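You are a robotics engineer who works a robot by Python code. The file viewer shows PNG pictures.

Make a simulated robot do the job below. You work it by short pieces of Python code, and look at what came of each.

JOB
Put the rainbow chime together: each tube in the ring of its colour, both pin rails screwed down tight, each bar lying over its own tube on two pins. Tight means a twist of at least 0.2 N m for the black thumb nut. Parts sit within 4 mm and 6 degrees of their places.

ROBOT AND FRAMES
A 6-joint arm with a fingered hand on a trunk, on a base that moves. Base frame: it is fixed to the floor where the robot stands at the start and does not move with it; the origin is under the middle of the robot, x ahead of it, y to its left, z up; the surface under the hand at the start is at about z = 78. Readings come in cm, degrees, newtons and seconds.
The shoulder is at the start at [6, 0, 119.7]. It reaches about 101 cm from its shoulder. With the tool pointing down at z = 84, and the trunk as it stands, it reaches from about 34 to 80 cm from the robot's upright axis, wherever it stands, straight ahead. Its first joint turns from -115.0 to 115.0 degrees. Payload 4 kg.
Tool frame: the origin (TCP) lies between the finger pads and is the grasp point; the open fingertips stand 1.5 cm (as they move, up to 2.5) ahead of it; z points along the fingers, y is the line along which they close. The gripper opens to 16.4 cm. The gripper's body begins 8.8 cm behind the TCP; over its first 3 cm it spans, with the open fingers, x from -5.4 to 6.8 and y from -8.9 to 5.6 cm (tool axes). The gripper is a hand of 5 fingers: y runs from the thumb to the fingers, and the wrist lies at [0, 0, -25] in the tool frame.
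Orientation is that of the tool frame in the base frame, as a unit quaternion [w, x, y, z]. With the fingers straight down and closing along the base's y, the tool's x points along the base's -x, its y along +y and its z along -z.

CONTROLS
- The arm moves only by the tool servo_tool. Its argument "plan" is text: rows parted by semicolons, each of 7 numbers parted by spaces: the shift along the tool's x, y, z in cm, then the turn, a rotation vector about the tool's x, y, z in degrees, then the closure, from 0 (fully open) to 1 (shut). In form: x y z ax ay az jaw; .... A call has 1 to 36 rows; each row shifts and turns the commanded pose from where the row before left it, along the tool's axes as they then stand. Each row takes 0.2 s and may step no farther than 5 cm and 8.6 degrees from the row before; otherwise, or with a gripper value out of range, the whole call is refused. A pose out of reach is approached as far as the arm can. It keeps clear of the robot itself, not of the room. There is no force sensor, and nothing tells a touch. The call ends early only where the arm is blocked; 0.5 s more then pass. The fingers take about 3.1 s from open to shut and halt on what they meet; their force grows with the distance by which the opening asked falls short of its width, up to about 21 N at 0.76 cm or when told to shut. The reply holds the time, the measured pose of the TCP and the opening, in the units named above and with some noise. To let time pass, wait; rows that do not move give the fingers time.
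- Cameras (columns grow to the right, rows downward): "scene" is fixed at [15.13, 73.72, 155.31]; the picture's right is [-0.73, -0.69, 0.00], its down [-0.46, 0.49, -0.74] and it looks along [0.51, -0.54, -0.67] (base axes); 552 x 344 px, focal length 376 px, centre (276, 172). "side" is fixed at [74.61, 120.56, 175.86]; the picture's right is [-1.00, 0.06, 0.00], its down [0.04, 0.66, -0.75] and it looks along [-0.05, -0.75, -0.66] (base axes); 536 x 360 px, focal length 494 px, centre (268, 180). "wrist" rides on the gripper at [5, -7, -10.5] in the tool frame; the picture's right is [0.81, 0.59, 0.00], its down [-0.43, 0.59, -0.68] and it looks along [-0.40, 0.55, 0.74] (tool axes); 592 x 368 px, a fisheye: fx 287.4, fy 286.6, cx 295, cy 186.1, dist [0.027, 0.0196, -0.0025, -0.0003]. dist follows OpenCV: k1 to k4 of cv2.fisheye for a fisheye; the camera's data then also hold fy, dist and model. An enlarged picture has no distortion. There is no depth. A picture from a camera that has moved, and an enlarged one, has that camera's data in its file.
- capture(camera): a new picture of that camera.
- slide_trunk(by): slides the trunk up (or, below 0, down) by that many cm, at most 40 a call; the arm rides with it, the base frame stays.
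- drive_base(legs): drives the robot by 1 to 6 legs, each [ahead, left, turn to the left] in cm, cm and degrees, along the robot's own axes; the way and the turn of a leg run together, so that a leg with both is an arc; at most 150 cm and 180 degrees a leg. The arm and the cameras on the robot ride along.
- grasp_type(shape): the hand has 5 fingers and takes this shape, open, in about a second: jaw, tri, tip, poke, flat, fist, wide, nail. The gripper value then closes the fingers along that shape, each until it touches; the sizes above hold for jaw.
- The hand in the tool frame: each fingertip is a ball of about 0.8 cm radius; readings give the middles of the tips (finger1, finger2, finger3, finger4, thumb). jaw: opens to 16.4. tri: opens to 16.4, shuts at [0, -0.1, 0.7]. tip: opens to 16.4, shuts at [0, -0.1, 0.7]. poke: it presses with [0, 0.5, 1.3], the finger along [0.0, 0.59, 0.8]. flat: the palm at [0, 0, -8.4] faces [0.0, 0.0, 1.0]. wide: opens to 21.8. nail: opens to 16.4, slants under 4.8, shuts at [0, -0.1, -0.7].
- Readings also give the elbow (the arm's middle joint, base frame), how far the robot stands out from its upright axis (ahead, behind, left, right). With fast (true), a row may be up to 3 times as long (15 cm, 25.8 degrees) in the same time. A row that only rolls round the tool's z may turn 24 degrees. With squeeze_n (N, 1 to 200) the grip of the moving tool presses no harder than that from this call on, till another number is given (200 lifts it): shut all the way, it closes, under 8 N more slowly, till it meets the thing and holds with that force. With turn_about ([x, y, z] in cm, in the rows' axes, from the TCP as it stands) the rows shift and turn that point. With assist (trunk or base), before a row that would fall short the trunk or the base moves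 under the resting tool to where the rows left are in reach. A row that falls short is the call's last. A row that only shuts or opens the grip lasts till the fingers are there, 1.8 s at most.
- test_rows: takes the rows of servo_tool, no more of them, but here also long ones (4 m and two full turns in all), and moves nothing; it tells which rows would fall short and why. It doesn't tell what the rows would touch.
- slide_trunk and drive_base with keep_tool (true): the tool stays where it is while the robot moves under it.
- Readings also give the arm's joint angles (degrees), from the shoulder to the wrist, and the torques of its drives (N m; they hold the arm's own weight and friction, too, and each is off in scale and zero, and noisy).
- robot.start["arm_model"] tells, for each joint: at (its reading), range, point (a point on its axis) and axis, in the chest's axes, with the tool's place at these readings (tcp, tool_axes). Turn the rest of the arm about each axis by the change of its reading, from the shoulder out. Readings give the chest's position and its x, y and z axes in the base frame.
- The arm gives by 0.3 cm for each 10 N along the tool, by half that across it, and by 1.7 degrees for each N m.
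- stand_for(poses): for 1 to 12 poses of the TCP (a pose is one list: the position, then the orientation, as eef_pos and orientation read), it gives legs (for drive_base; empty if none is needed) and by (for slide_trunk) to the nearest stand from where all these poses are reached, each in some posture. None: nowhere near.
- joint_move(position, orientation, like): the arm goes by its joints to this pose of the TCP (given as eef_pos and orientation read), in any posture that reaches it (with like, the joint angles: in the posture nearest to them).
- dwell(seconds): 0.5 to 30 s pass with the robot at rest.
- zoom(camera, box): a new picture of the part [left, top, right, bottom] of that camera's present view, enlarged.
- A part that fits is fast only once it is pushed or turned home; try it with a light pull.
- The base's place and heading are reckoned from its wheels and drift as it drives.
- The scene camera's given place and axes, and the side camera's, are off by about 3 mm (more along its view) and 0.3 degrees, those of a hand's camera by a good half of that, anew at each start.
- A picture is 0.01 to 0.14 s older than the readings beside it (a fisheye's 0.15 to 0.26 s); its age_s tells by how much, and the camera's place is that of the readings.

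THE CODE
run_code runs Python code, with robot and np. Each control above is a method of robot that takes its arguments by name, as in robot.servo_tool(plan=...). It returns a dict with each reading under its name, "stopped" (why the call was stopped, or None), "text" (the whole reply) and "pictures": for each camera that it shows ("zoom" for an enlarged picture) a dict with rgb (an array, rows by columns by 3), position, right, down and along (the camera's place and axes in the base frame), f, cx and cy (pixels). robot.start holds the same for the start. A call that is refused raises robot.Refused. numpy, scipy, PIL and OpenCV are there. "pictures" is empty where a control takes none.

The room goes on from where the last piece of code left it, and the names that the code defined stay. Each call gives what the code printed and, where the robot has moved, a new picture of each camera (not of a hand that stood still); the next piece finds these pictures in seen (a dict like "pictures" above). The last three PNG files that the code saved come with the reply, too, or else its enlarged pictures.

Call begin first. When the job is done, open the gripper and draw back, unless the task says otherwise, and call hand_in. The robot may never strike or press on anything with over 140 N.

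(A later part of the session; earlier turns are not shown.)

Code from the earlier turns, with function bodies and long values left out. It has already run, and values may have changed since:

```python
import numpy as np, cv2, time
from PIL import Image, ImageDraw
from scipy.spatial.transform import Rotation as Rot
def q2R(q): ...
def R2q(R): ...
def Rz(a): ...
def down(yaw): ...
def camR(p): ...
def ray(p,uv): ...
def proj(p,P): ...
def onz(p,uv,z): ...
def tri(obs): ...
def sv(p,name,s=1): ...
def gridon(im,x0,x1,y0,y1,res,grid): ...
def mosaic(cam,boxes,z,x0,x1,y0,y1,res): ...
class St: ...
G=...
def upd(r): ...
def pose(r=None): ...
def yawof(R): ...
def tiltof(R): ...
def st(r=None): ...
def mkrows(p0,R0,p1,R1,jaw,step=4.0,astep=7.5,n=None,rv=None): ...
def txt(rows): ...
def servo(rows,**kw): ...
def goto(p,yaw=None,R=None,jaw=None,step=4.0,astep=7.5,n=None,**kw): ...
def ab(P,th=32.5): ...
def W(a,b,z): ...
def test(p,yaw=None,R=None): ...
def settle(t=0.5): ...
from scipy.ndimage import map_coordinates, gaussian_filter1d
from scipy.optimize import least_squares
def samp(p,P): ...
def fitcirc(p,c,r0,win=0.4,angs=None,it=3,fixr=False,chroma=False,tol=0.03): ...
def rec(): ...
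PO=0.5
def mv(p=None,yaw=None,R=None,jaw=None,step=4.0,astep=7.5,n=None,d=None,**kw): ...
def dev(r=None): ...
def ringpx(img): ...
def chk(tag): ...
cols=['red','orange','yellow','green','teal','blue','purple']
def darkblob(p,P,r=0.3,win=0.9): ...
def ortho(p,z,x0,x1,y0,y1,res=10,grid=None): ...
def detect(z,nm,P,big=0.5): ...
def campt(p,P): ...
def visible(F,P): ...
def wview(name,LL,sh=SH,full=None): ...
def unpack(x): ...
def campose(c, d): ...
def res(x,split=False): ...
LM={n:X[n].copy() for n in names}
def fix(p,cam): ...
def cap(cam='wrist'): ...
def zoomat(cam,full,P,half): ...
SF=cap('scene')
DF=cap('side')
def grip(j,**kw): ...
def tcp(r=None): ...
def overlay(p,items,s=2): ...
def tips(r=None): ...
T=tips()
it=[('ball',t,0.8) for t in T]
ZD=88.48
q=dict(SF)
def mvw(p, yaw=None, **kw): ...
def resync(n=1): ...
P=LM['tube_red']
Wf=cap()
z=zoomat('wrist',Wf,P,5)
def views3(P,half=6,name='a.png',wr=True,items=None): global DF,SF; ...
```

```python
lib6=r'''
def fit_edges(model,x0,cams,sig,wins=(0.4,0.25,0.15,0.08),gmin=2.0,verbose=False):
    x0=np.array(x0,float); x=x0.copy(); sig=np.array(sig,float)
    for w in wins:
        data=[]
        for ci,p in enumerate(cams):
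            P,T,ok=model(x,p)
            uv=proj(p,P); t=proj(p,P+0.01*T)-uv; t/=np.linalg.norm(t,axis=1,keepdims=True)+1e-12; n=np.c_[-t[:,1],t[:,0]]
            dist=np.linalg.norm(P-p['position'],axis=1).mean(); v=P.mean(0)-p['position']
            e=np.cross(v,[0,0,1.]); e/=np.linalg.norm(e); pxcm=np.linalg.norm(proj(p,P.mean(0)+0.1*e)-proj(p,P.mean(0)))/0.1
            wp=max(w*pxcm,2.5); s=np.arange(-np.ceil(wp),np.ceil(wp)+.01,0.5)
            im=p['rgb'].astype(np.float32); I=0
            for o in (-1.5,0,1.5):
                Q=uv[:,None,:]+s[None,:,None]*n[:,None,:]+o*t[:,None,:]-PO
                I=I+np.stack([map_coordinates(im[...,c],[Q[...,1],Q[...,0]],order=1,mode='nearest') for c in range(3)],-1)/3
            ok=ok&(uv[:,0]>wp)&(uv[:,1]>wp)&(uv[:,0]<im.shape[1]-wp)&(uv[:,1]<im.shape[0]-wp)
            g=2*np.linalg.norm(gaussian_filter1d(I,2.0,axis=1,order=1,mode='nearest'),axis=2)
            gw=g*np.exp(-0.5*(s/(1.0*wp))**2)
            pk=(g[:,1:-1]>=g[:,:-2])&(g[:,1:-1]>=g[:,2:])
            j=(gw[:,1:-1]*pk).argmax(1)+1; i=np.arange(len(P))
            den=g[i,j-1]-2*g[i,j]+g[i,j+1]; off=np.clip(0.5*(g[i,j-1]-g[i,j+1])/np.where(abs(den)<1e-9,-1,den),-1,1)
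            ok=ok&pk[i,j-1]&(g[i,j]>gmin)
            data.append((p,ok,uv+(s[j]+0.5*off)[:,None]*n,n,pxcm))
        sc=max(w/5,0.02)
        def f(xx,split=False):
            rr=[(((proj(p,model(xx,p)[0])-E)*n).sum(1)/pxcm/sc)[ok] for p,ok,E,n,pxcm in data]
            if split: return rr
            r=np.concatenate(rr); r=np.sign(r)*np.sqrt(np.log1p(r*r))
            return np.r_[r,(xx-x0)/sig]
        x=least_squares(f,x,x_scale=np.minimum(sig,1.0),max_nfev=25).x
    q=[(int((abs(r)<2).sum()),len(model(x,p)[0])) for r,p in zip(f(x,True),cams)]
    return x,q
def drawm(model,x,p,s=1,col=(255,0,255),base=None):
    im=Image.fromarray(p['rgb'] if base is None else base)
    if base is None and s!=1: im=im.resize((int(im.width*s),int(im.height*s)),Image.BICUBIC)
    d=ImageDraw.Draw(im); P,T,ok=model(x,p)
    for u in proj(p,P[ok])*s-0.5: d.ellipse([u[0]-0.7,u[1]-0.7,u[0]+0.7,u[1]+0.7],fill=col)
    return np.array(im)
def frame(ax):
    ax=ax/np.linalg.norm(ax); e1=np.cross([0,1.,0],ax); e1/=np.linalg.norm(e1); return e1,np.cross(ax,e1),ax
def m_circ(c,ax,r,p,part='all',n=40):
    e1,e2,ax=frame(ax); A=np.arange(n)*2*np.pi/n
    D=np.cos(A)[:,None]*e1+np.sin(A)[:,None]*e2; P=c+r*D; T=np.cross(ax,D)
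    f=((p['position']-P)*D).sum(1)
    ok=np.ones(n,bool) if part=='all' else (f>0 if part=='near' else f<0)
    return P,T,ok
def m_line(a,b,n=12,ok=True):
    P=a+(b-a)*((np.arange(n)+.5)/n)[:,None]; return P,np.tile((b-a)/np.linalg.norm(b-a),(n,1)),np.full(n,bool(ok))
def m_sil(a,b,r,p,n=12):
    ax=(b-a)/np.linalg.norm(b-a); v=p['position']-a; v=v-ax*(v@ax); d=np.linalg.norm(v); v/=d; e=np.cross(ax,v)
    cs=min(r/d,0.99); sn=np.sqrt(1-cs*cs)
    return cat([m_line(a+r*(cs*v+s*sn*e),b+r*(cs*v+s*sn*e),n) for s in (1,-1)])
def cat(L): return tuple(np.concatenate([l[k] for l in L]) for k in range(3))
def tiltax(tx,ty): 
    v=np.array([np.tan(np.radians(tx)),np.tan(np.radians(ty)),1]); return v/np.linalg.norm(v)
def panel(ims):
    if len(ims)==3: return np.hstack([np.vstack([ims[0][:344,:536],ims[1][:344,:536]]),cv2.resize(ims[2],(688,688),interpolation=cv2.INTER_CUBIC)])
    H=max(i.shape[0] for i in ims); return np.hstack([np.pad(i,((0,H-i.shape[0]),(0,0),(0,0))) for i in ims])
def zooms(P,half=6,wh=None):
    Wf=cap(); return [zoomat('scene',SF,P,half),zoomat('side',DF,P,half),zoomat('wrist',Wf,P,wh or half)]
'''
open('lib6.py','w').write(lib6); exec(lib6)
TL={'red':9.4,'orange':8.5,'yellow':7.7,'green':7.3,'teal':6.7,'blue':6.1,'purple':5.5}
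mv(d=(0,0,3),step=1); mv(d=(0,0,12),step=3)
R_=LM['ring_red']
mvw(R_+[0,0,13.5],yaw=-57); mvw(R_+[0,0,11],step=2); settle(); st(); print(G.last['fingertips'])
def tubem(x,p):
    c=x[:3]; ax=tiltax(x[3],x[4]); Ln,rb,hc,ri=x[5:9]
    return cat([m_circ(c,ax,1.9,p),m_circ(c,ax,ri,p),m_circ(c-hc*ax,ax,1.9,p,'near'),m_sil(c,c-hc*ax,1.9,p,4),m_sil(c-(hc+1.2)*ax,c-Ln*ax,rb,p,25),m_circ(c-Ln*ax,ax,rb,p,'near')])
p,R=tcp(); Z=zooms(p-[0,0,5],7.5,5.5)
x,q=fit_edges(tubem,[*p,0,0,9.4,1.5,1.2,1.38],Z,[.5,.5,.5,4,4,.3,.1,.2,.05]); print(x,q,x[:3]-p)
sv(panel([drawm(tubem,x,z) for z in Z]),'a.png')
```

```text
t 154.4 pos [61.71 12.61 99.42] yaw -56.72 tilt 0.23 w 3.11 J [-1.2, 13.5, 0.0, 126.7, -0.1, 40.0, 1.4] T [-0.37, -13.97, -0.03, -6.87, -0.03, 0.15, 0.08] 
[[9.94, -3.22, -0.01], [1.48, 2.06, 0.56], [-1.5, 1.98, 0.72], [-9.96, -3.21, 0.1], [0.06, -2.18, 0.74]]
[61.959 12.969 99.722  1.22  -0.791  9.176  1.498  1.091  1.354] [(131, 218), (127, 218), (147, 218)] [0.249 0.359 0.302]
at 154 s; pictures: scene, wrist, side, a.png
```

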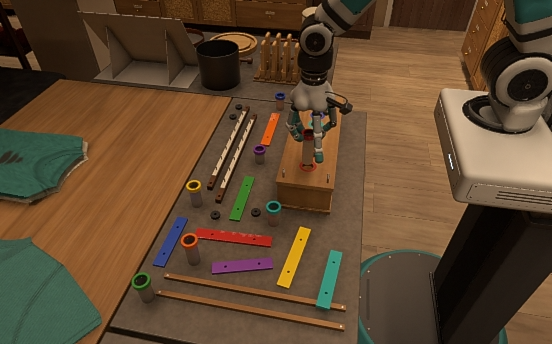

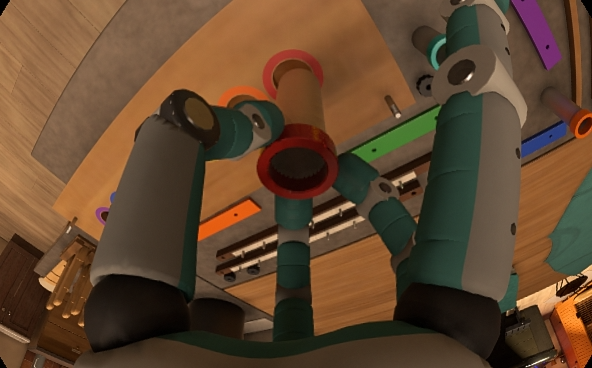

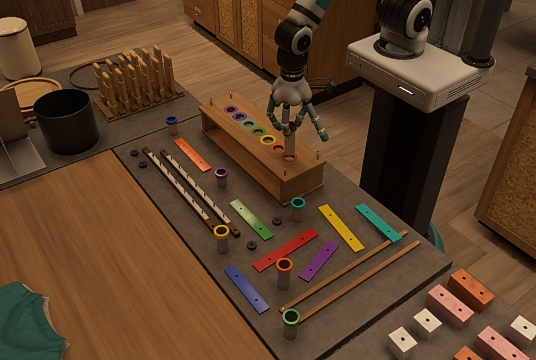

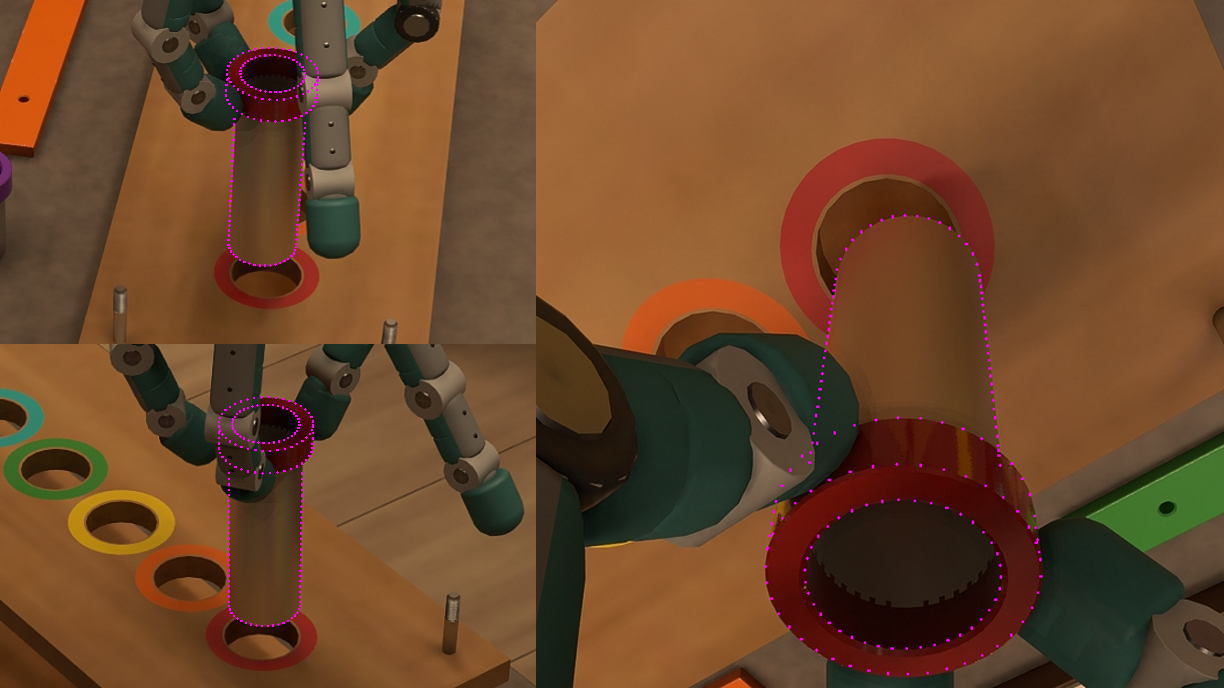

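```python
def shifted(p,d):
    q=dict(p); q['position']=p['position']+d; return q
def refine(z,curves,sig=0.06,wins=(0.25,0.15,0.08)):
    # known world curves -> translation of the camera
    mdl=lambda x,p:(lambda c:(c[0]-x,c[1],c[2]))(curves(p))
    x,q=fit_edges(mdl,[0,0,0],[z],[sig/3]*3,wins)
    return shifted(z,x),x,q
def rot_between(a,b):
    v=np.cross(a,b); s=np.linalg.norm(v)
    return np.eye(3) if s<1e-9 else Rot.from_rotvec(v/s*np.arctan2(s,a@b)).as_matrix()
UP=np.array([0,0,1.])
def correct(pt,target,dR=np.eye(3),**kw):
    # move the hand so that held point pt (world) goes to target, turned by dR (world)
    p=G.TR@(G.cp+G.off)+G.Tp
    pn=target+dR@(p-pt)
    return mv(G.cp+G.TR.T@(pn-p),R=G.TR.T@dR@G.TR@G.cR,**kw)
ZT=78.18
TL={c:LM['tube_'+c][2]-ZT for c in cols}
def meas_tube(c,x0=None,show='a.png'):
    p,R=tcp(); Ln=TL[c]; Z=zooms(p-[0,0,Ln/2+0.5],7.5,5.5); rc=LM['ring_'+c]
    Z[2],d,qq=refine(Z[2],lambda p:cat([m_circ(rc,UP,2.375,p,n=60),m_circ(rc,UP,1.68,p,n=60)]))
    if x0 is None: x0=[*(p+[0,0,0.25]),0,0]
    x,q=fit_edges(tubem,[*x0[:5],Ln,1.5,1.1,1.36],Z,[.5,.5,.5,4,4,.02,.005,.03,.02])
    ax=tiltax(x[3],x[4]); bot=x[:3]-x[5]*ax
    print(c,'top-tcp',x[:3]-p,'tilt',x[3:5],'L %.2f'%x[5],'bottom-ring',bot-rc,q,'camshift',d,qq)
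    if show: sv(panel([drawm(tubem,x,z) for z in Z]),show)
    return x,ax,bot
x,ax,bot=meas_tube('red',x)
correct(bot,R_+[0,0,0.5],rot_between(ax,UP)); settle()
x,ax,bot=meas_tube('red',[*(R_+[0,0,0.5+TL['red']]),0,0])
```

```text
red top-tcp [0.257 0.334 0.282] tilt [ 1.215 -0.833] L 9.18 bottom-ring [-0.038  0.474  2.046] [(127, 218), (126, 218), (151, 218)] camshift [ 0.016 -0.028 -0.024] [(74, 120)]
red top-tcp [0.136 0.149 0.295] tilt [ 0.019 -0.116] L 9.17 bottom-ring [0.072 0.004 0.558] [(133, 218), (119, 218), (147, 218)] camshift [-0.038 -0.01  -0.03 ] [(80, 120)]
at 156 s; pictures: scene, wrist, side, a.png
```

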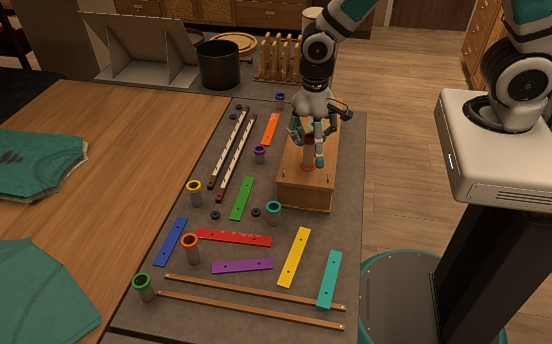

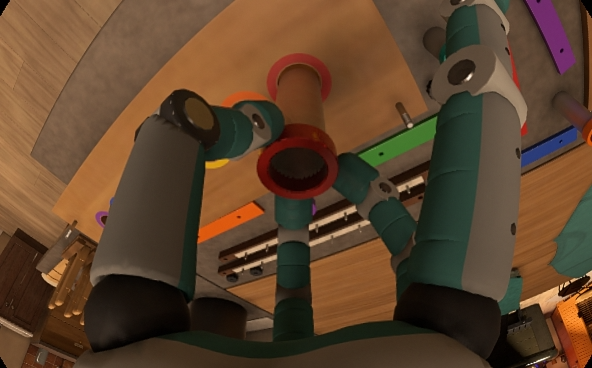

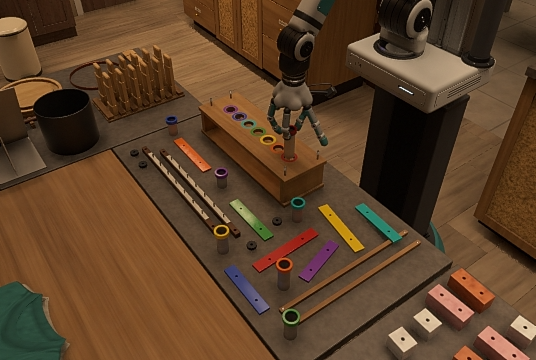

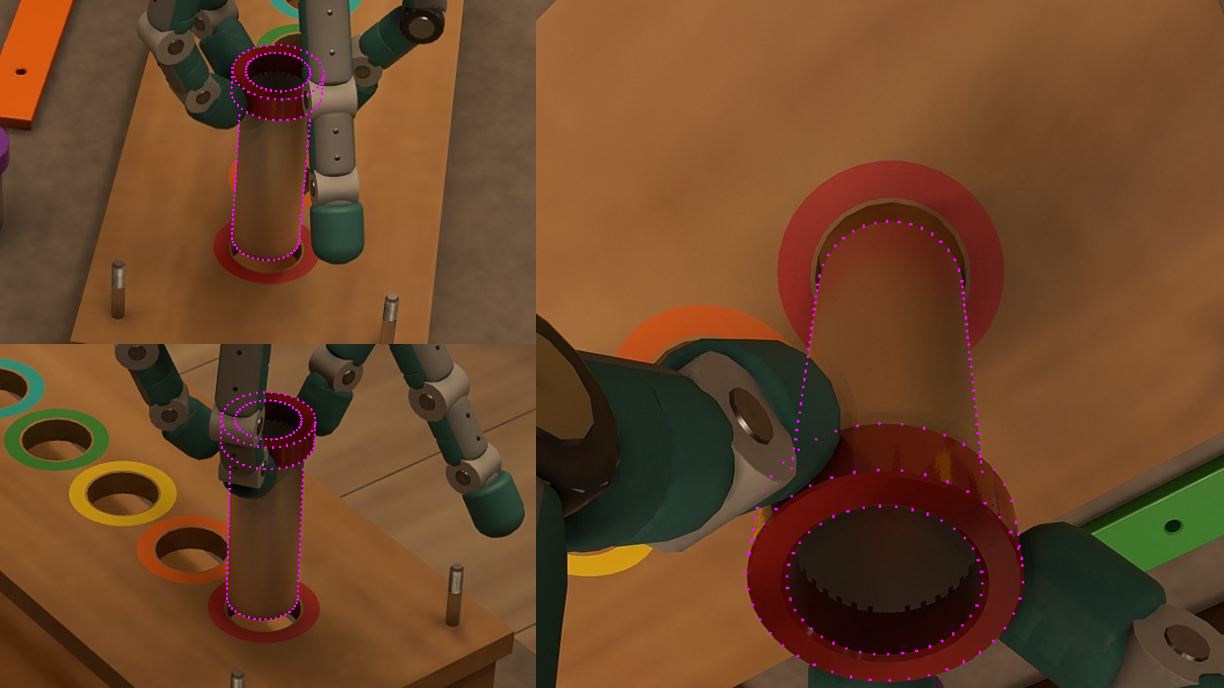

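```python
correct(bot,R_+[0,0,-0.3],n=3); settle(); st(); print(dev())
x,ax,bot=meas_tube('red')
```

```text
t 157.8 pos [61.66 12.2  97.16] yaw -56.87 tilt 1.42 w 3.11 J [-1.6, 15.8, 0.0, 128.1, -2.4, 35.7, 3.8] T [-0.35, -13.74, -0.01, -6.42, -0.12, 0.15, 0.08] 
(array([0.042, 0.044, 0.22 ]), array([-0.127,  0.171,  0.124]))
red top-tcp [0.115 0.321 0.154] tilt [-0.205  0.336] L 9.08 bottom-ring [-0.003 -0.136 -0.245] [(124, 218), (112, 218), (140, 218)] camshift [-0.051 -0.04  -0.029] [(71, 120)]
at 158 s; pictures: scene, wrist, side, a.png
```

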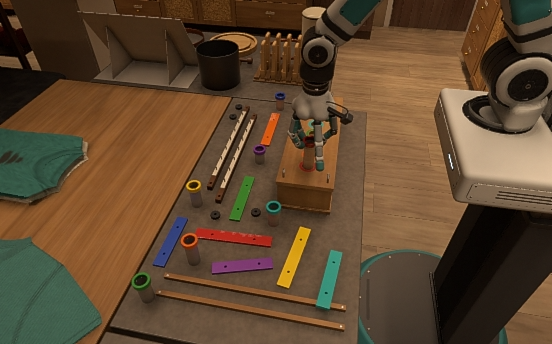

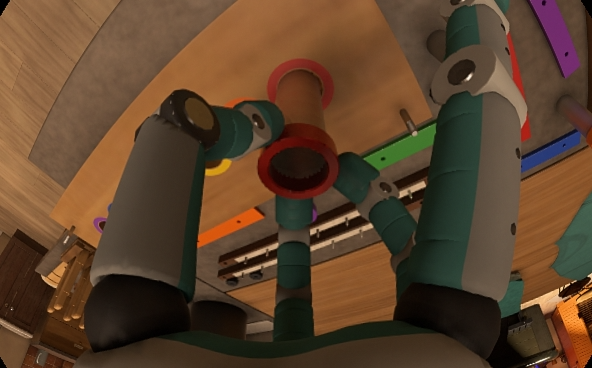

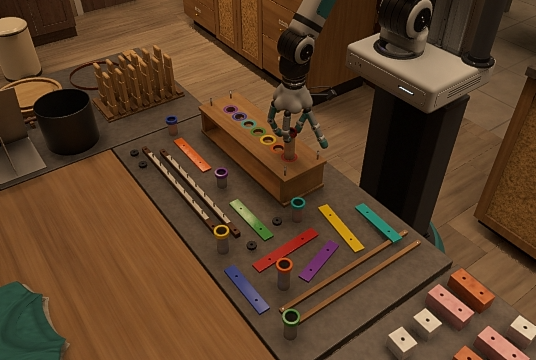

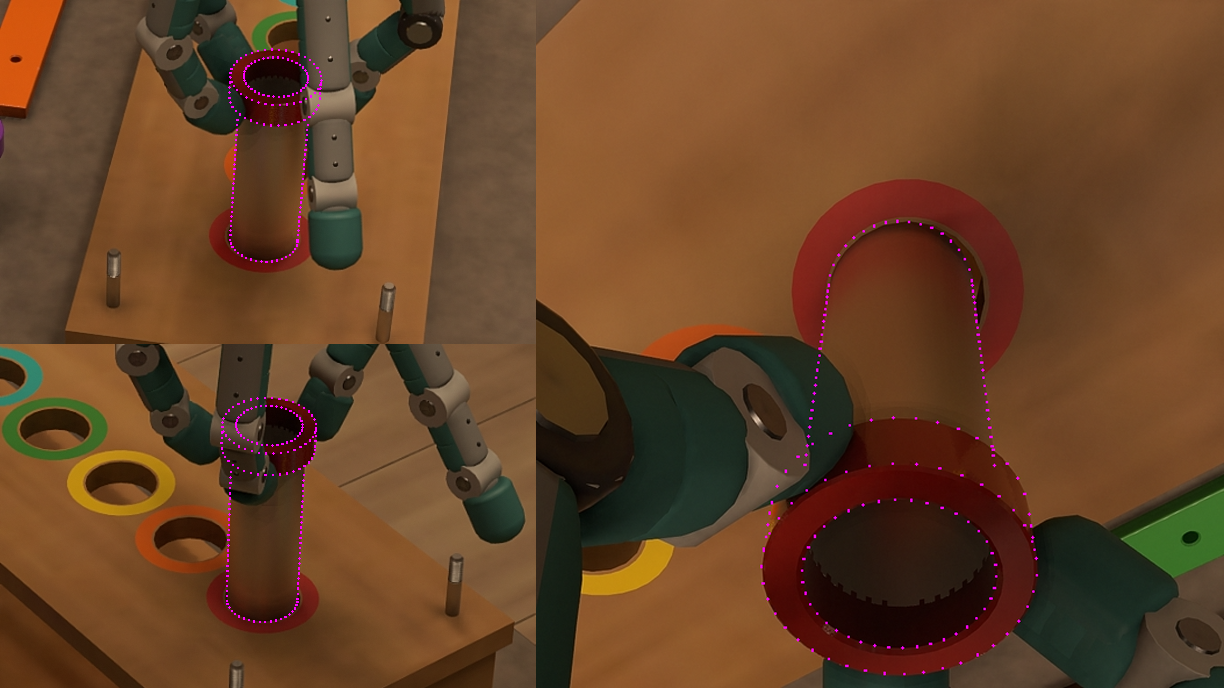

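```python
mv(d=(0,0.08,-2.5),step=0.8); settle(); st(); print(dev())
zt=tcp()[0][2]
if abs(dev()[0][2]-0.14)<0.3:
    mv(d=(0,0,90.3-(G.cp[2]+G.off[2])),step=0.8); settle(); st(); print(dev())
    views3(R_+[0,0,1],6,'a.png')
```

```text
t 159.4 pos [61.61 12.2  94.67] yaw -56.87 tilt 1.42 w 3.11 J [-1.7, 19.3, 0.0, 128.2, -2.6, 32.2, 4.2] T [-0.29, -14.39, -0.15, -6.22, -0.12, 0.15, 0.1] 
(array([-0.008, -0.036,  0.23 ]), array([-0.127,  0.171,  0.124]))
t 161.4 pos [61.5  12.34 90.3 ] yaw -56.82 tilt 1.45 w 3.12 J [-1.9, 25.6, 0.0, 127.9, -3.2, 26.2, 5.0] T [-0.38, -15.74, -0.1, -5.29, -0.08, 0.15, 0.07] 
(array([-0.118,  0.104,  0.14 ]), array([-0.227,  0.227,  0.177]))
at 161 s; pictures: scene, wrist, side, a.png
```

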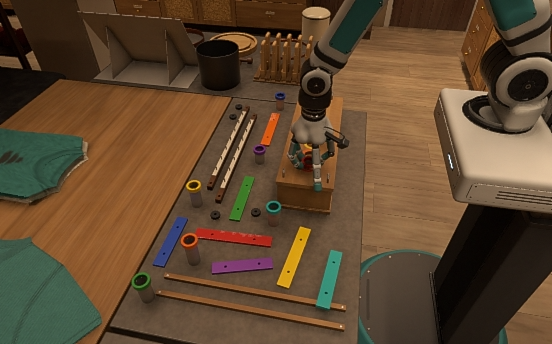

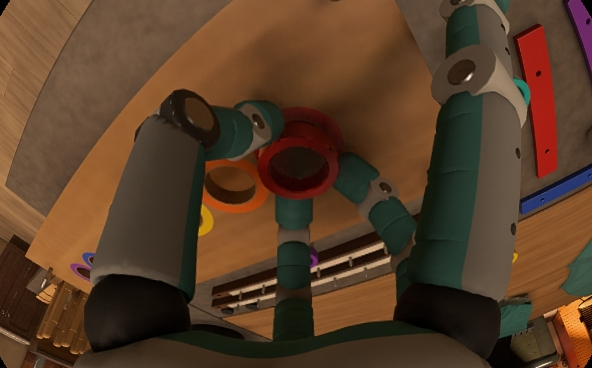

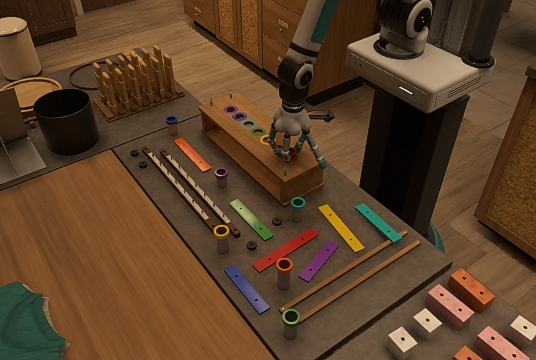

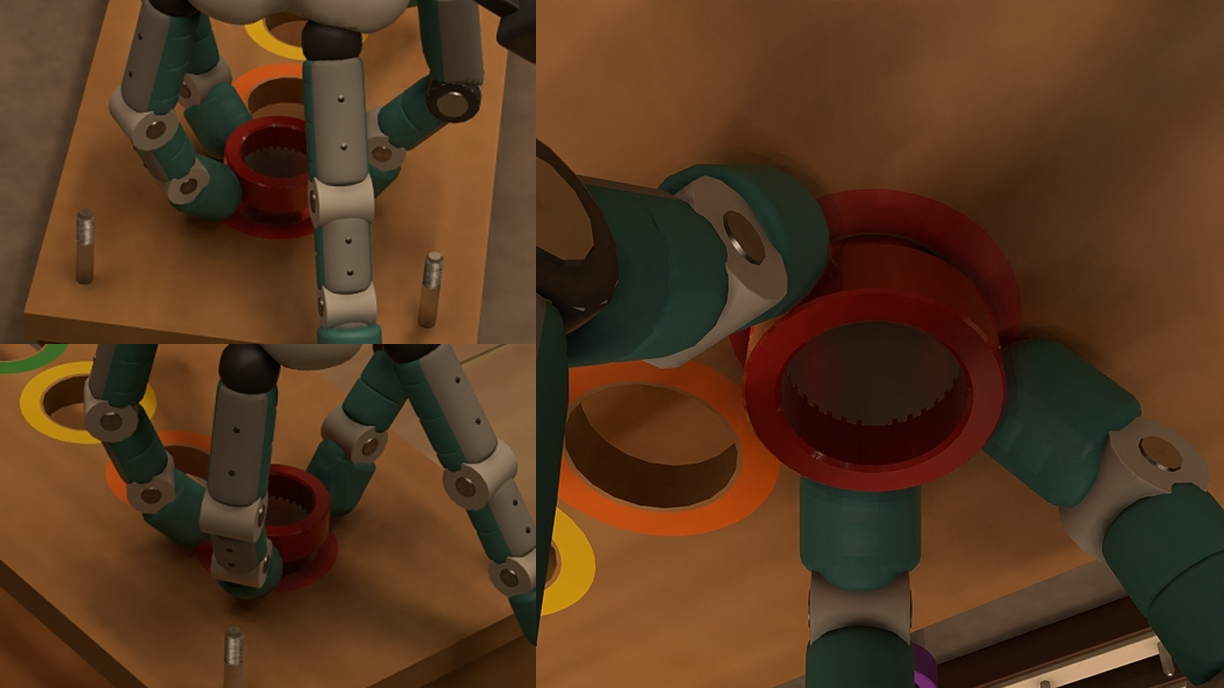

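```python
mv(d=(0,0,-0.2)); grip(0.68); settle()
mv(d=(0,0,6),step=1.5); settle(); st()
def collarm(x,p):
    c=x[:3]; ax=tiltax(x[3],x[4]); hc=x[5]
    return cat([m_circ(c,ax,1.9,p),m_circ(c,ax,1.36,p),m_circ(c-hc*ax,ax,1.9,p,'near'),m_sil(c,c-hc*ax,1.9,p,4)])
def seated(c,show='a.png'):
    rc=LM['ring_'+c]; Z=zooms(rc+[0,0,1],5)
    x,q=fit_edges(collarm,[*(rc+[0,0,1.15]),0,0,1.15],Z,[.3,.3,.3,2,2,.1]); print(c,'seated: top-ring',x[:3]-rc,x[3:],q)
    if show: sv(panel([drawm(collarm,x,z) for z in Z]),show)
    return x
seated('red')
```

```text
t 166.1 pos [61.46 12.19 96.24] yaw -56.87 tilt 1.42 w 5.17 J [-1.7, 17.1, 0.0, 128.4, -2.5, 34.2, 4.0] T [-0.34, -13.62, -0.11, -6.13, -0.09, 0.13, 0.08] 
red seated: top-ring [-0.088 -0.039  1.112] [ 0.039 -0.544  1.099] [(106, 128), (105, 128), (55, 128)]
at 166 s; pictures: scene, wrist, side, a.png
```

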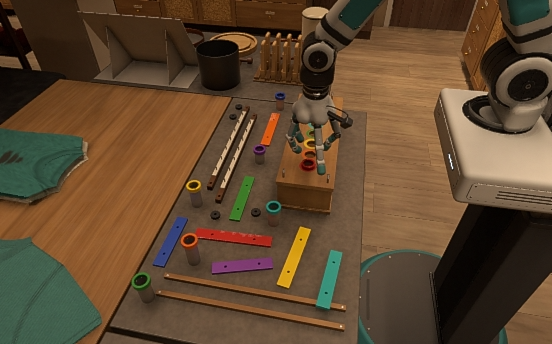

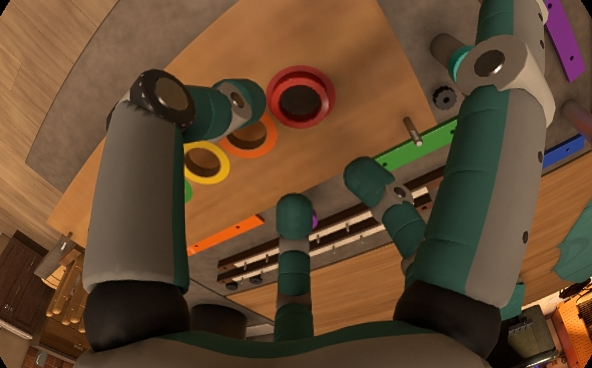

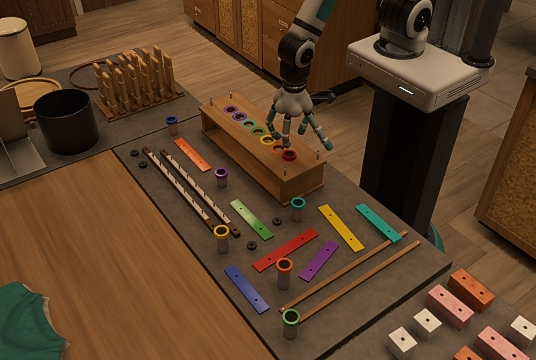

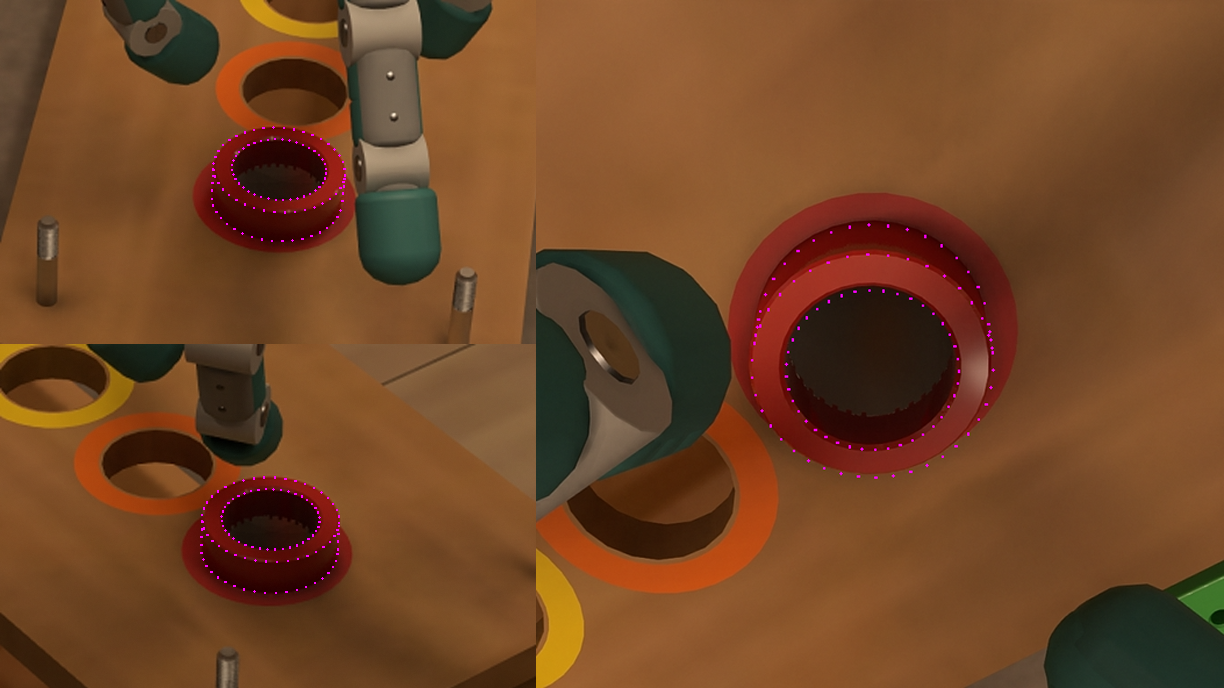

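```python
mvw(W(50,-38,104),yaw=-57); settle()
def studm(x,p):
    b=np.array([x[0],x[1],ZD]); t=b+[0,0,x[2]]; r=x[3]
    return cat([m_sil(b,t-[0,0,0.15],r,p,20),m_circ(b,UP,r,p,'near',16),m_circ(t,UP,r*0.8,p,'far',16)])
STUD={}
ims=[]
for nm,P in dict(RF=[63.7,20.15],RN=[54.05,13.9],PF=[84.3,-15.3],PN=[78.2,-19.55]).items():
    P=np.array([*P,ZD+1.5]); Z=[zoomat('scene',SF,P,2.5),zoomat('side',DF,P,2.5)]
    x,q=fit_edges(studm,[P[0],P[1],3.0,0.3],Z,[.5,.5,.6,.05],wins=(0.5,0.4,0.25,0.15,0.08)); print(nm,x,ab(x),q); STUD[nm]=x
    ims.append(np.vstack([drawm(studm,x,z)[:344,170:370] for z in Z]))
sv(np.hstack(ims),'a.png',1.4)
```

```text
RF [63.645 20.382  2.48   0.296] [ 64.628 -17.006] [(54, 72), (53, 72)]
RN [53.959 14.063  2.515  0.298] [ 53.064 -17.132] [(50, 72), (53, 72)]
PF [ 84.38  -15.143   2.561   0.298] [ 63.029 -58.108] [(53, 72), (51, 72)]
PN [ 78.13  -19.221   2.599   0.297] [ 55.567 -58.19 ] [(53, 72), (51, 72)]
at 169 s; pictures: scene, wrist, side, a.png
```

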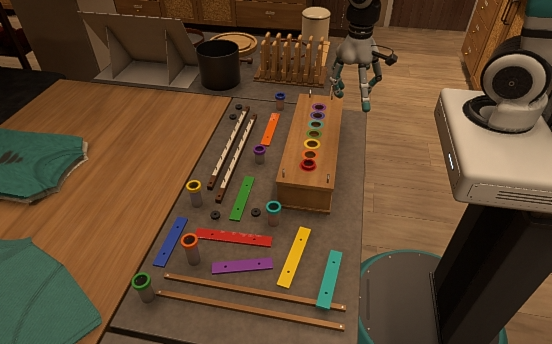

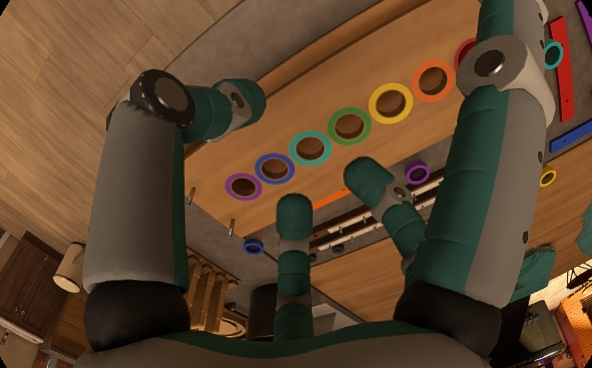

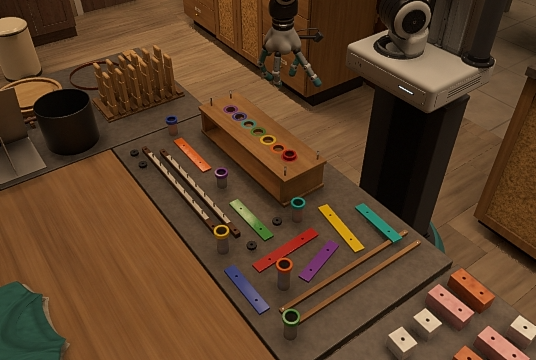

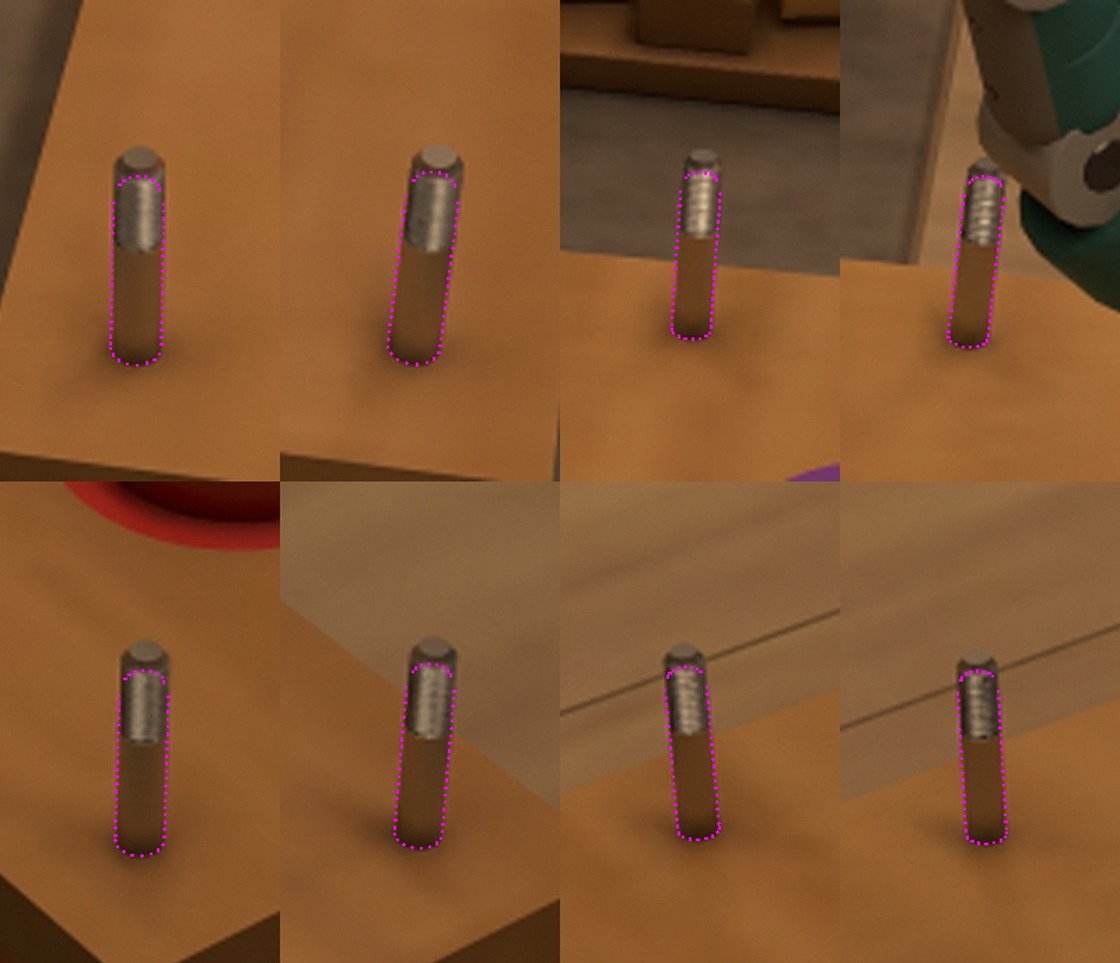

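```python
BO=LM['ring_green'].copy(); bu=LM['ring_red']-LM['ring_purple']; bu[2]=0; bu/=np.linalg.norm(bu); bn=np.array([bu[1],-bu[0],0]); BTH=np.degrees(np.arctan2(bn[1],bn[0])); print(BTH)
def B(n,u,z): return BO+n*bn+u*bu+[0,0,z]
def toB(P): d=np.array(P)-BO; return np.array([d@bn,d@bu,d[2]])
for k in STUD: STUD[k]=np.array([STUD[k][0],STUD[k][1],ZD]); print(k,toB(STUD[k]))
OB={}
OB['box']=('box',B(0,0,-5.2),BTH,[7.4,22.6,5.2])
for k in STUD: OB['stud'+k]=('cyl',STUD[k][:2],0.3,ZD,ZD+3.0)
for c in cols: OB['tube_'+c]=('cyl',LM['tube_'+c][:2],1.9,ZT,LM['tube_'+c][2])
OB['tube_red']=('cyl',LM['ring_red'][:2],1.9,ZD,ZD+1.1)
OB['rail1']=('box',np.array([95.2,11.7,ZT+1.3]),32.4,[0.8,22,1.4]); OB['rail2']=('box',np.array([89.5,13.2,ZT+1.3]),32.4,[0.8,22,1.4])
NUT={1:np.array([73.5,36.6]),2:np.array([66.4,28.3]),3:np.array([109.4,-4.4]),4:np.array([105.9,1.7])}
for k in NUT: OB['nut%d'%k]=('cyl',NUT[k],1.5,ZT,ZT+1.3)
OB['righttable']=('box',W(80,-95,88),32.5,[25,14,12])
def sdf(o,P):
    if o[0]=='cyl':
        d=np.c_[np.linalg.norm(P[:,:2]-o[1],axis=1)-o[2],np.maximum(o[3]-P[:,2],P[:,2]-o[4])]
    else: d=abs((P-o[1])@Rz(o[2]))-np.array(o[3])
    return np.linalg.norm(np.maximum(d,0),axis=1)+np.minimum(d.max(1),0)
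FA={'f1':-18,'f2':54,'f3':126,'f4':198,'th':270}
def handpts(rho,active=('f2','f3','th'),ang=FA):
    out={}
    for f,a in ang.items():
        e=np.array([np.cos(np.radians(a)),np.sin(np.radians(a)),0])
        chains=[[(r+0.15,.55),(r+1.2,-.7),(r+2.0,-3.3),(4.3,-9.3)] for r in rho] if f in active else [[(10.4,0),(4.3,-9.3)],[(11.9,-1.1),(4.3,-9.3)]]
        pts=[]
        for ch in chains:
            for A,Bq in zip(ch[:-1],ch[1:]):
                for t in np.linspace(0,1,10): pts.append(e*(A[0]*(1-t)+Bq[0]*t)+[0,0,A[1]*(1-t)+Bq[1]*t])
        out[f]=np.array(pts)
    out['cam']=np.array([[5,-7,-10.5],[6,-8.5,-11]])
    return out
def clear(p,yaw,rho,skip=(),**kw):
    R=down(yaw); best=(99,'','')
    for f,pts in handpts(rho,**kw).items():
        P=p+pts@R.T
        for k,o in OB.items():
            if k in skip: continue
            d=sdf(o,P).min()-(1.05 if f!='cam' else 2.2)
            if d<best[0]: best=(round(d,1),f,k)
    return best
def J1of(p):
    x,y,h=G.last['robot x, y, heading']; p=G.TR.T@(np.array(p)-G.Tp); s=np.array([x,y])+5.9*np.array([np.cos(np.radians(h)),np.sin(np.radians(h))])
    return h-np.degrees(np.arctan2(p[1]-s[1],p[0]-s[0])),np.linalg.norm(p[:2]-s)
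def J7of(p,yaw): return G.last['robot x, y, heading'][2]-90-J1of(p)[0]-yaw
for c in cols[1:]:
    P=LM['tube_'+c]+[0,0,0.25]
    print(c,J1of(P),' '.join('%d:%.1f'%(y,clear(P,y,[2.5,3.7],skip=['tube_'+c])[0]) for y in range(-180,100,15)))
    P=LM['ring_'+c]+[0,0,1.6]
    print('   place',' '.join('%d:%.1f'%(y,clear(P,y,[2.5,3.5],skip=['box'])[0]) for y in range(-87,-20,10)))
```

```text
33.13472682828748
RF [ 5.788 20.542  0.   ]
RN [-5.777 20.545  0.   ]
PF [  3.733 -20.54    0.   ]
PN [ -3.73  -20.539   0.   ]
orange (np.float64(-24.010634624085768), np.float64(70.78829412809317)) -180:5.5 -165:5.7 -150:6.3 -135:3.6 -120:1.3 -105:0.5 -90:1.7 -75:4.1 -60:6.2 -45:5.7 -30:4.8 -15:4.7 0:6.4 15:6.1 30:5.6 45:5.6 60:6.1 75:4.7 90:2.2
   place -87:1.4 -77:1.8 -67:1.6 -57:0.9 -47:-1.1 -37:-0.1 -27:-0.7
yellow (np.float64(-8.651397839003032), np.float64(70.98489255784574)) -180:3.8 -165:3.8 -150:4.0 -135:4.5 -120:4.6 -105:4.7 -90:4.3 -75:4.0 -60:4.1 -45:4.0 -30:3.8 -15:3.8 0:4.2 15:4.6 30:4.6 45:4.6 60:4.1 75:4.0 90:4.0
   place -87:-0.5 -77:-0.6 -67:-0.6 -57:0.3 -47:2.0 -37:3.7 -27:3.3
green (np.float64(-29.145068612026975), np.float64(81.91057288179411)) -180:6.3 -165:5.5 -150:4.9 -135:4.9 -120:5.5 -105:4.5 -90:1.5 -75:-0.9 -60:-0.4 -45:2.6 -30:5.5 -15:5.2 0:4.9 15:5.1 30:5.9 45:3.3 60:0.2 75:-0.9 90:0.8
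   place -87:1.8 -77:1.0 -67:1.3 -57:2.6 -47:4.4 -37:6.4 -27:7.6
teal (np.float64(-15.80903033535759), np.float64(49.766201625178766)) -180:-1.1 -165:0.2 -150:-0.2 -135:-1.0 -120:-1.3 -105:-0.9 -90:-3.2 -75:-4.2 -60:-4.6 -45:-2.7 -30:-0.1 -15:0.4 0:-0.5 15:-1.2 30:-1.4 45:-1.7 60:-3.5 75:-4.6 90:-4.1
   place -87:6.0 -77:5.4 -67:4.0 -57:2.9 -47:2.9 -37:3.6 -27:2.7
blue (np.float64(37.002517426782056), np.float64(69.75046436894083)) -180:-0.7 -165:-2.8 -150:-0.3 -135:2.5 -120:2.4 -105:3.0 -90:2.5 -75:3.0 -60:2.7 -45:0.8 -30:-1.6 -15:-2.0 0:0.8 15:3.9 30:3.7 45:2.7 60:2.5 75:2.8 90:2.4
   place -87:4.0 -77:2.2 -67:0.4 -57:-0.6 -47:0.9 -37:2.1 -27:0.3
purple (np.float64(10.40374532638225), np.float64(57.72446588332388)) -180:0.2 -165:-2.0 -150:-3.5 -135:-4.2 -120:-4.1 -105:-3.2 -90:-1.6 -75:0.6 -60:2.0 -45:1.7 -30:-0.8 -15:-2.6 0:-3.8 15:-4.3 30:-3.9 45:-2.7 60:-0.8 75:1.7 90:1.8
   place -87:0.6 -77:0.3 -67:0.6 -57:1.2 -47:2.0 -37:2.6 -27:1.7
at 169 s; pictures: none, as the robot has not moved
```

```python
def travel(p,yaw,zs=101.0,step=4.0):
    # up, across (turning the short way through yaw -57), down to p
    p=np.array(p,float); c=G.TR@(G.cp+G.off)+G.Tp
    if c[2]<zs: mv(d=(0,0,zs-c[2]),step=3)
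    zs=max(zs,p[2]); y0=yawof(G.TR@G.cR); y0=(y0+237)%360-237
    if abs(yaw-y0)>150:
        c=G.TR@(G.cp+G.off)+G.Tp; mvw([(c[0]+p[0])/2,(c[1]+p[1])/2,zs],yaw=(yaw+y0)/2,step=step)
    mvw([p[0],p[1],zs],yaw=yaw,step=step)
    if p[2]<zs: mvw(p,step=3)
    d,a=dev()
    if np.linalg.norm(d-G.off)>0.6 or np.linalg.norm(a)>1.2: print(G.last['text']); raise RuntimeError('off the commanded pose %s %s'%(d,a))
def pick_tube(c,yaw,j=0.66):
    P=LM['tube_'+c].copy()
    grip(j); travel(P+[0,0,4],yaw); settle()
    Wf=cap(); z=zoomat('wrist',Wf,P,5); x,q=fit_edges(lambda x,p:collarm([*x,0,0,1.1],p),P,[z],[.3,.3,.02]); print('seen-expected',x-P,q,'dev',dev()[0])
    assert np.linalg.norm(x-P)<0.45 and q[0][0]>50
    mvw((x+P)/2+[0,0,0.17],step=1.3); settle(); print('down dev',dev()[0])
    assert np.linalg.norm(dev()[0]-G.off)<0.5
    grip(1.0,squeeze_n=10); settle(); print('width',G.last['gripper_width'],G.last['fingertips'])
    assert 2.8<G.last['gripper_width']<3.8
    mv(d=(0,0,2),step=1); OB.pop('tube_'+c)
def hover_tube(c,yaw):
    rc=LM['ring_'+c]; Ln=TL[c]
    travel(rc+[0,0,Ln+2.2],yaw,zs=ZD+Ln+5.5); settle()
    x,ax,bot=meas_tube(c,[*tcp()[0],0,0],show=None)
    x,ax,bot=meas_tube(c,x,show=None)
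    assert np.hypot(x[3],x[4])<8
    for k in range(4):
        correct(bot,rc+[0,0,0.45],rot_between(ax,UP)); settle()
        x,ax,bot=meas_tube(c,[*(rc+[0,0,0.45+Ln]),0,0])
        if np.linalg.norm((bot-rc)[:2])<0.2: break
    G.held=(x,ax,bot); G.rel=x[2]-tcp()[0][2]
pick_tube('orange',-55); hover_tube('orange',-70)
```

```text
seen-expected [ 0.054 -0.031 -0.029] [(96, 128)] dev [-0.073  0.044  0.13 ]
down dev [-0.11  -0.     0.215]
width 3.23 [[10.11, -3.23, -0.02], [1.45, 1.99, 0.53], [-1.42, 2.02, 0.66], [-9.98, -3.32, -0.03], [-0.02, -2.52, 0.55]]
orange top-tcp [ 0.025  0.037 -0.037] tilt [-0.563 -0.178] L 8.26 bottom-ring [ 0.092 -0.107  2.26 ] [(115, 218), (148, 218), (144, 218)] camshift [-0.063  0.004 -0.016] [(80, 120)]
orange top-tcp [ 0.026  0.036 -0.038] tilt [-0.557 -0.186] L 8.26 bottom-ring [ 0.091 -0.106  2.26 ] [(112, 218), (150, 218), (145, 218)] camshift [-0.064  0.004 -0.015] [(81, 120)]
orange top-tcp [ 0.01   0.099 -0.037] tilt [ 0.166 -0.152] L 8.28 bottom-ring [-0.129  0.012  0.496] [(113, 218), (147, 218), (141, 218)] camshift [-0.019 -0.033  0.007] [(77, 120)]
at 186 s; pictures: scene, wrist, side, a.png
```

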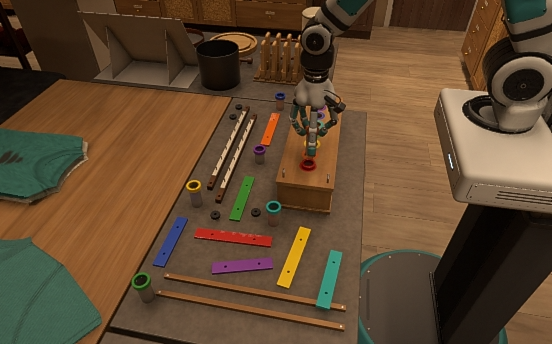

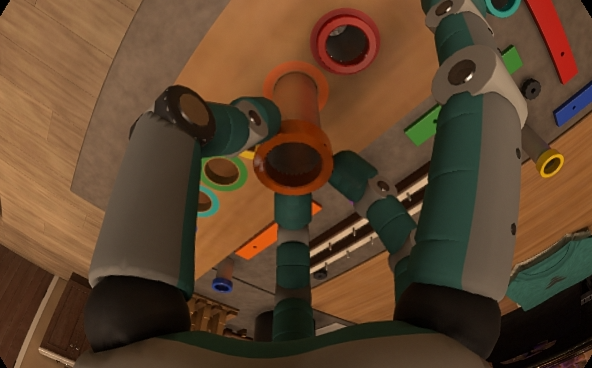

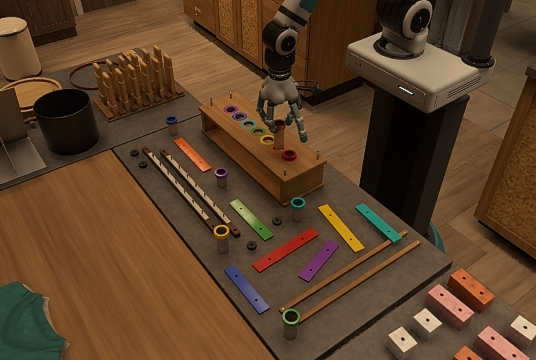

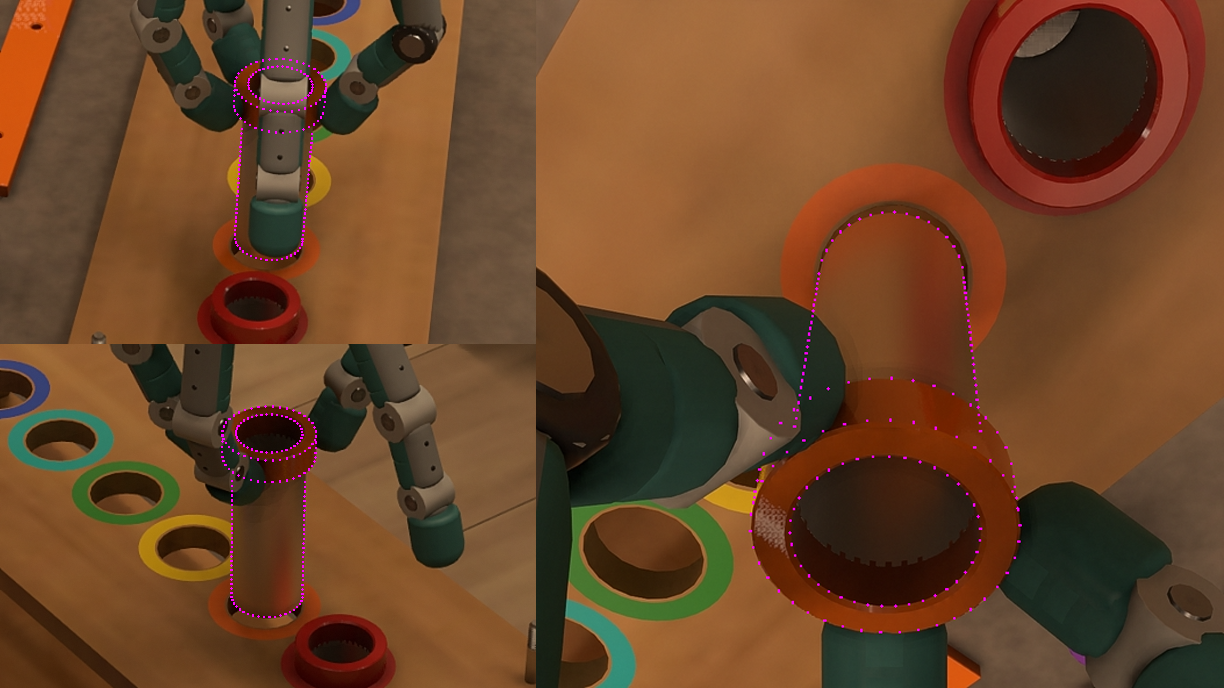

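```python
def insert_tube(c):
    rc=LM['ring_'+c]; Ln=TL[c]; x,ax,bot=G.held
    for k in range(5):
        e=bot-rc
        mv(d=(-0.65*e[0],-0.65*e[1],-0.35-e[2]),n=3); settle(); print('dev',dev()[0])
        x,ax,bot=meas_tube(c,[*(rc+[0,0,Ln-0.3]),0,0])
        depth=ZD-(x[2]-Ln); print('depth %.2f'%depth)
        if depth>0.19 and np.hypot(x[3],x[4])<2.5: break
        mv(d=(0,0,0.8),n=2); settle(); x,ax,bot=meas_tube(c,[*(rc+[0,0,Ln+0.45]),0,0])
    else: raise RuntimeError('did not enter')
    e=x[:2]-rc[:2]
    mv(d=(-0.6*e[0],-0.6*e[1],-1.5),step=0.6); settle(); print('dev',dev()[0]); assert abs(dev()[0][2]-0.14)<0.35
    mv(d=(0,0,90.12-(G.TR@(G.cp+G.off)+G.Tp)[2]),step=0.8); settle(); print('dev',dev()[0],tcp()[0])
    grip(0.69); settle(); mv(d=(0,0,6),step=1.5); settle()
    OB['tube_'+c]=('cyl',rc[:2],1.9,ZD,ZD+1.1)
    return seated(c)
insert_tube('orange')
```

```text
dev [-0.108  0.066  0.476]
orange top-tcp [ 0.123 -0.041 -0.235] tilt [ 0.24  -0.071] L 8.24 bottom-ring [ 0.083  0.061 -0.292] [(111, 218), (135, 218), (126, 218)] camshift [0.004 0.017 0.01 ] [(76, 120)]
depth 0.35
dev [-0.087  0.066  0.196]
dev [-0.107 -0.034  0.23 ] [64.48  8.37 90.21]
orange seated: top-ring [-0.053  0.098  1.117] [ 0.125 -0.819  1.097] [(67, 128), (97, 128), (90, 128)]
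at 195 s; pictures: scene, wrist, side, a.png
```

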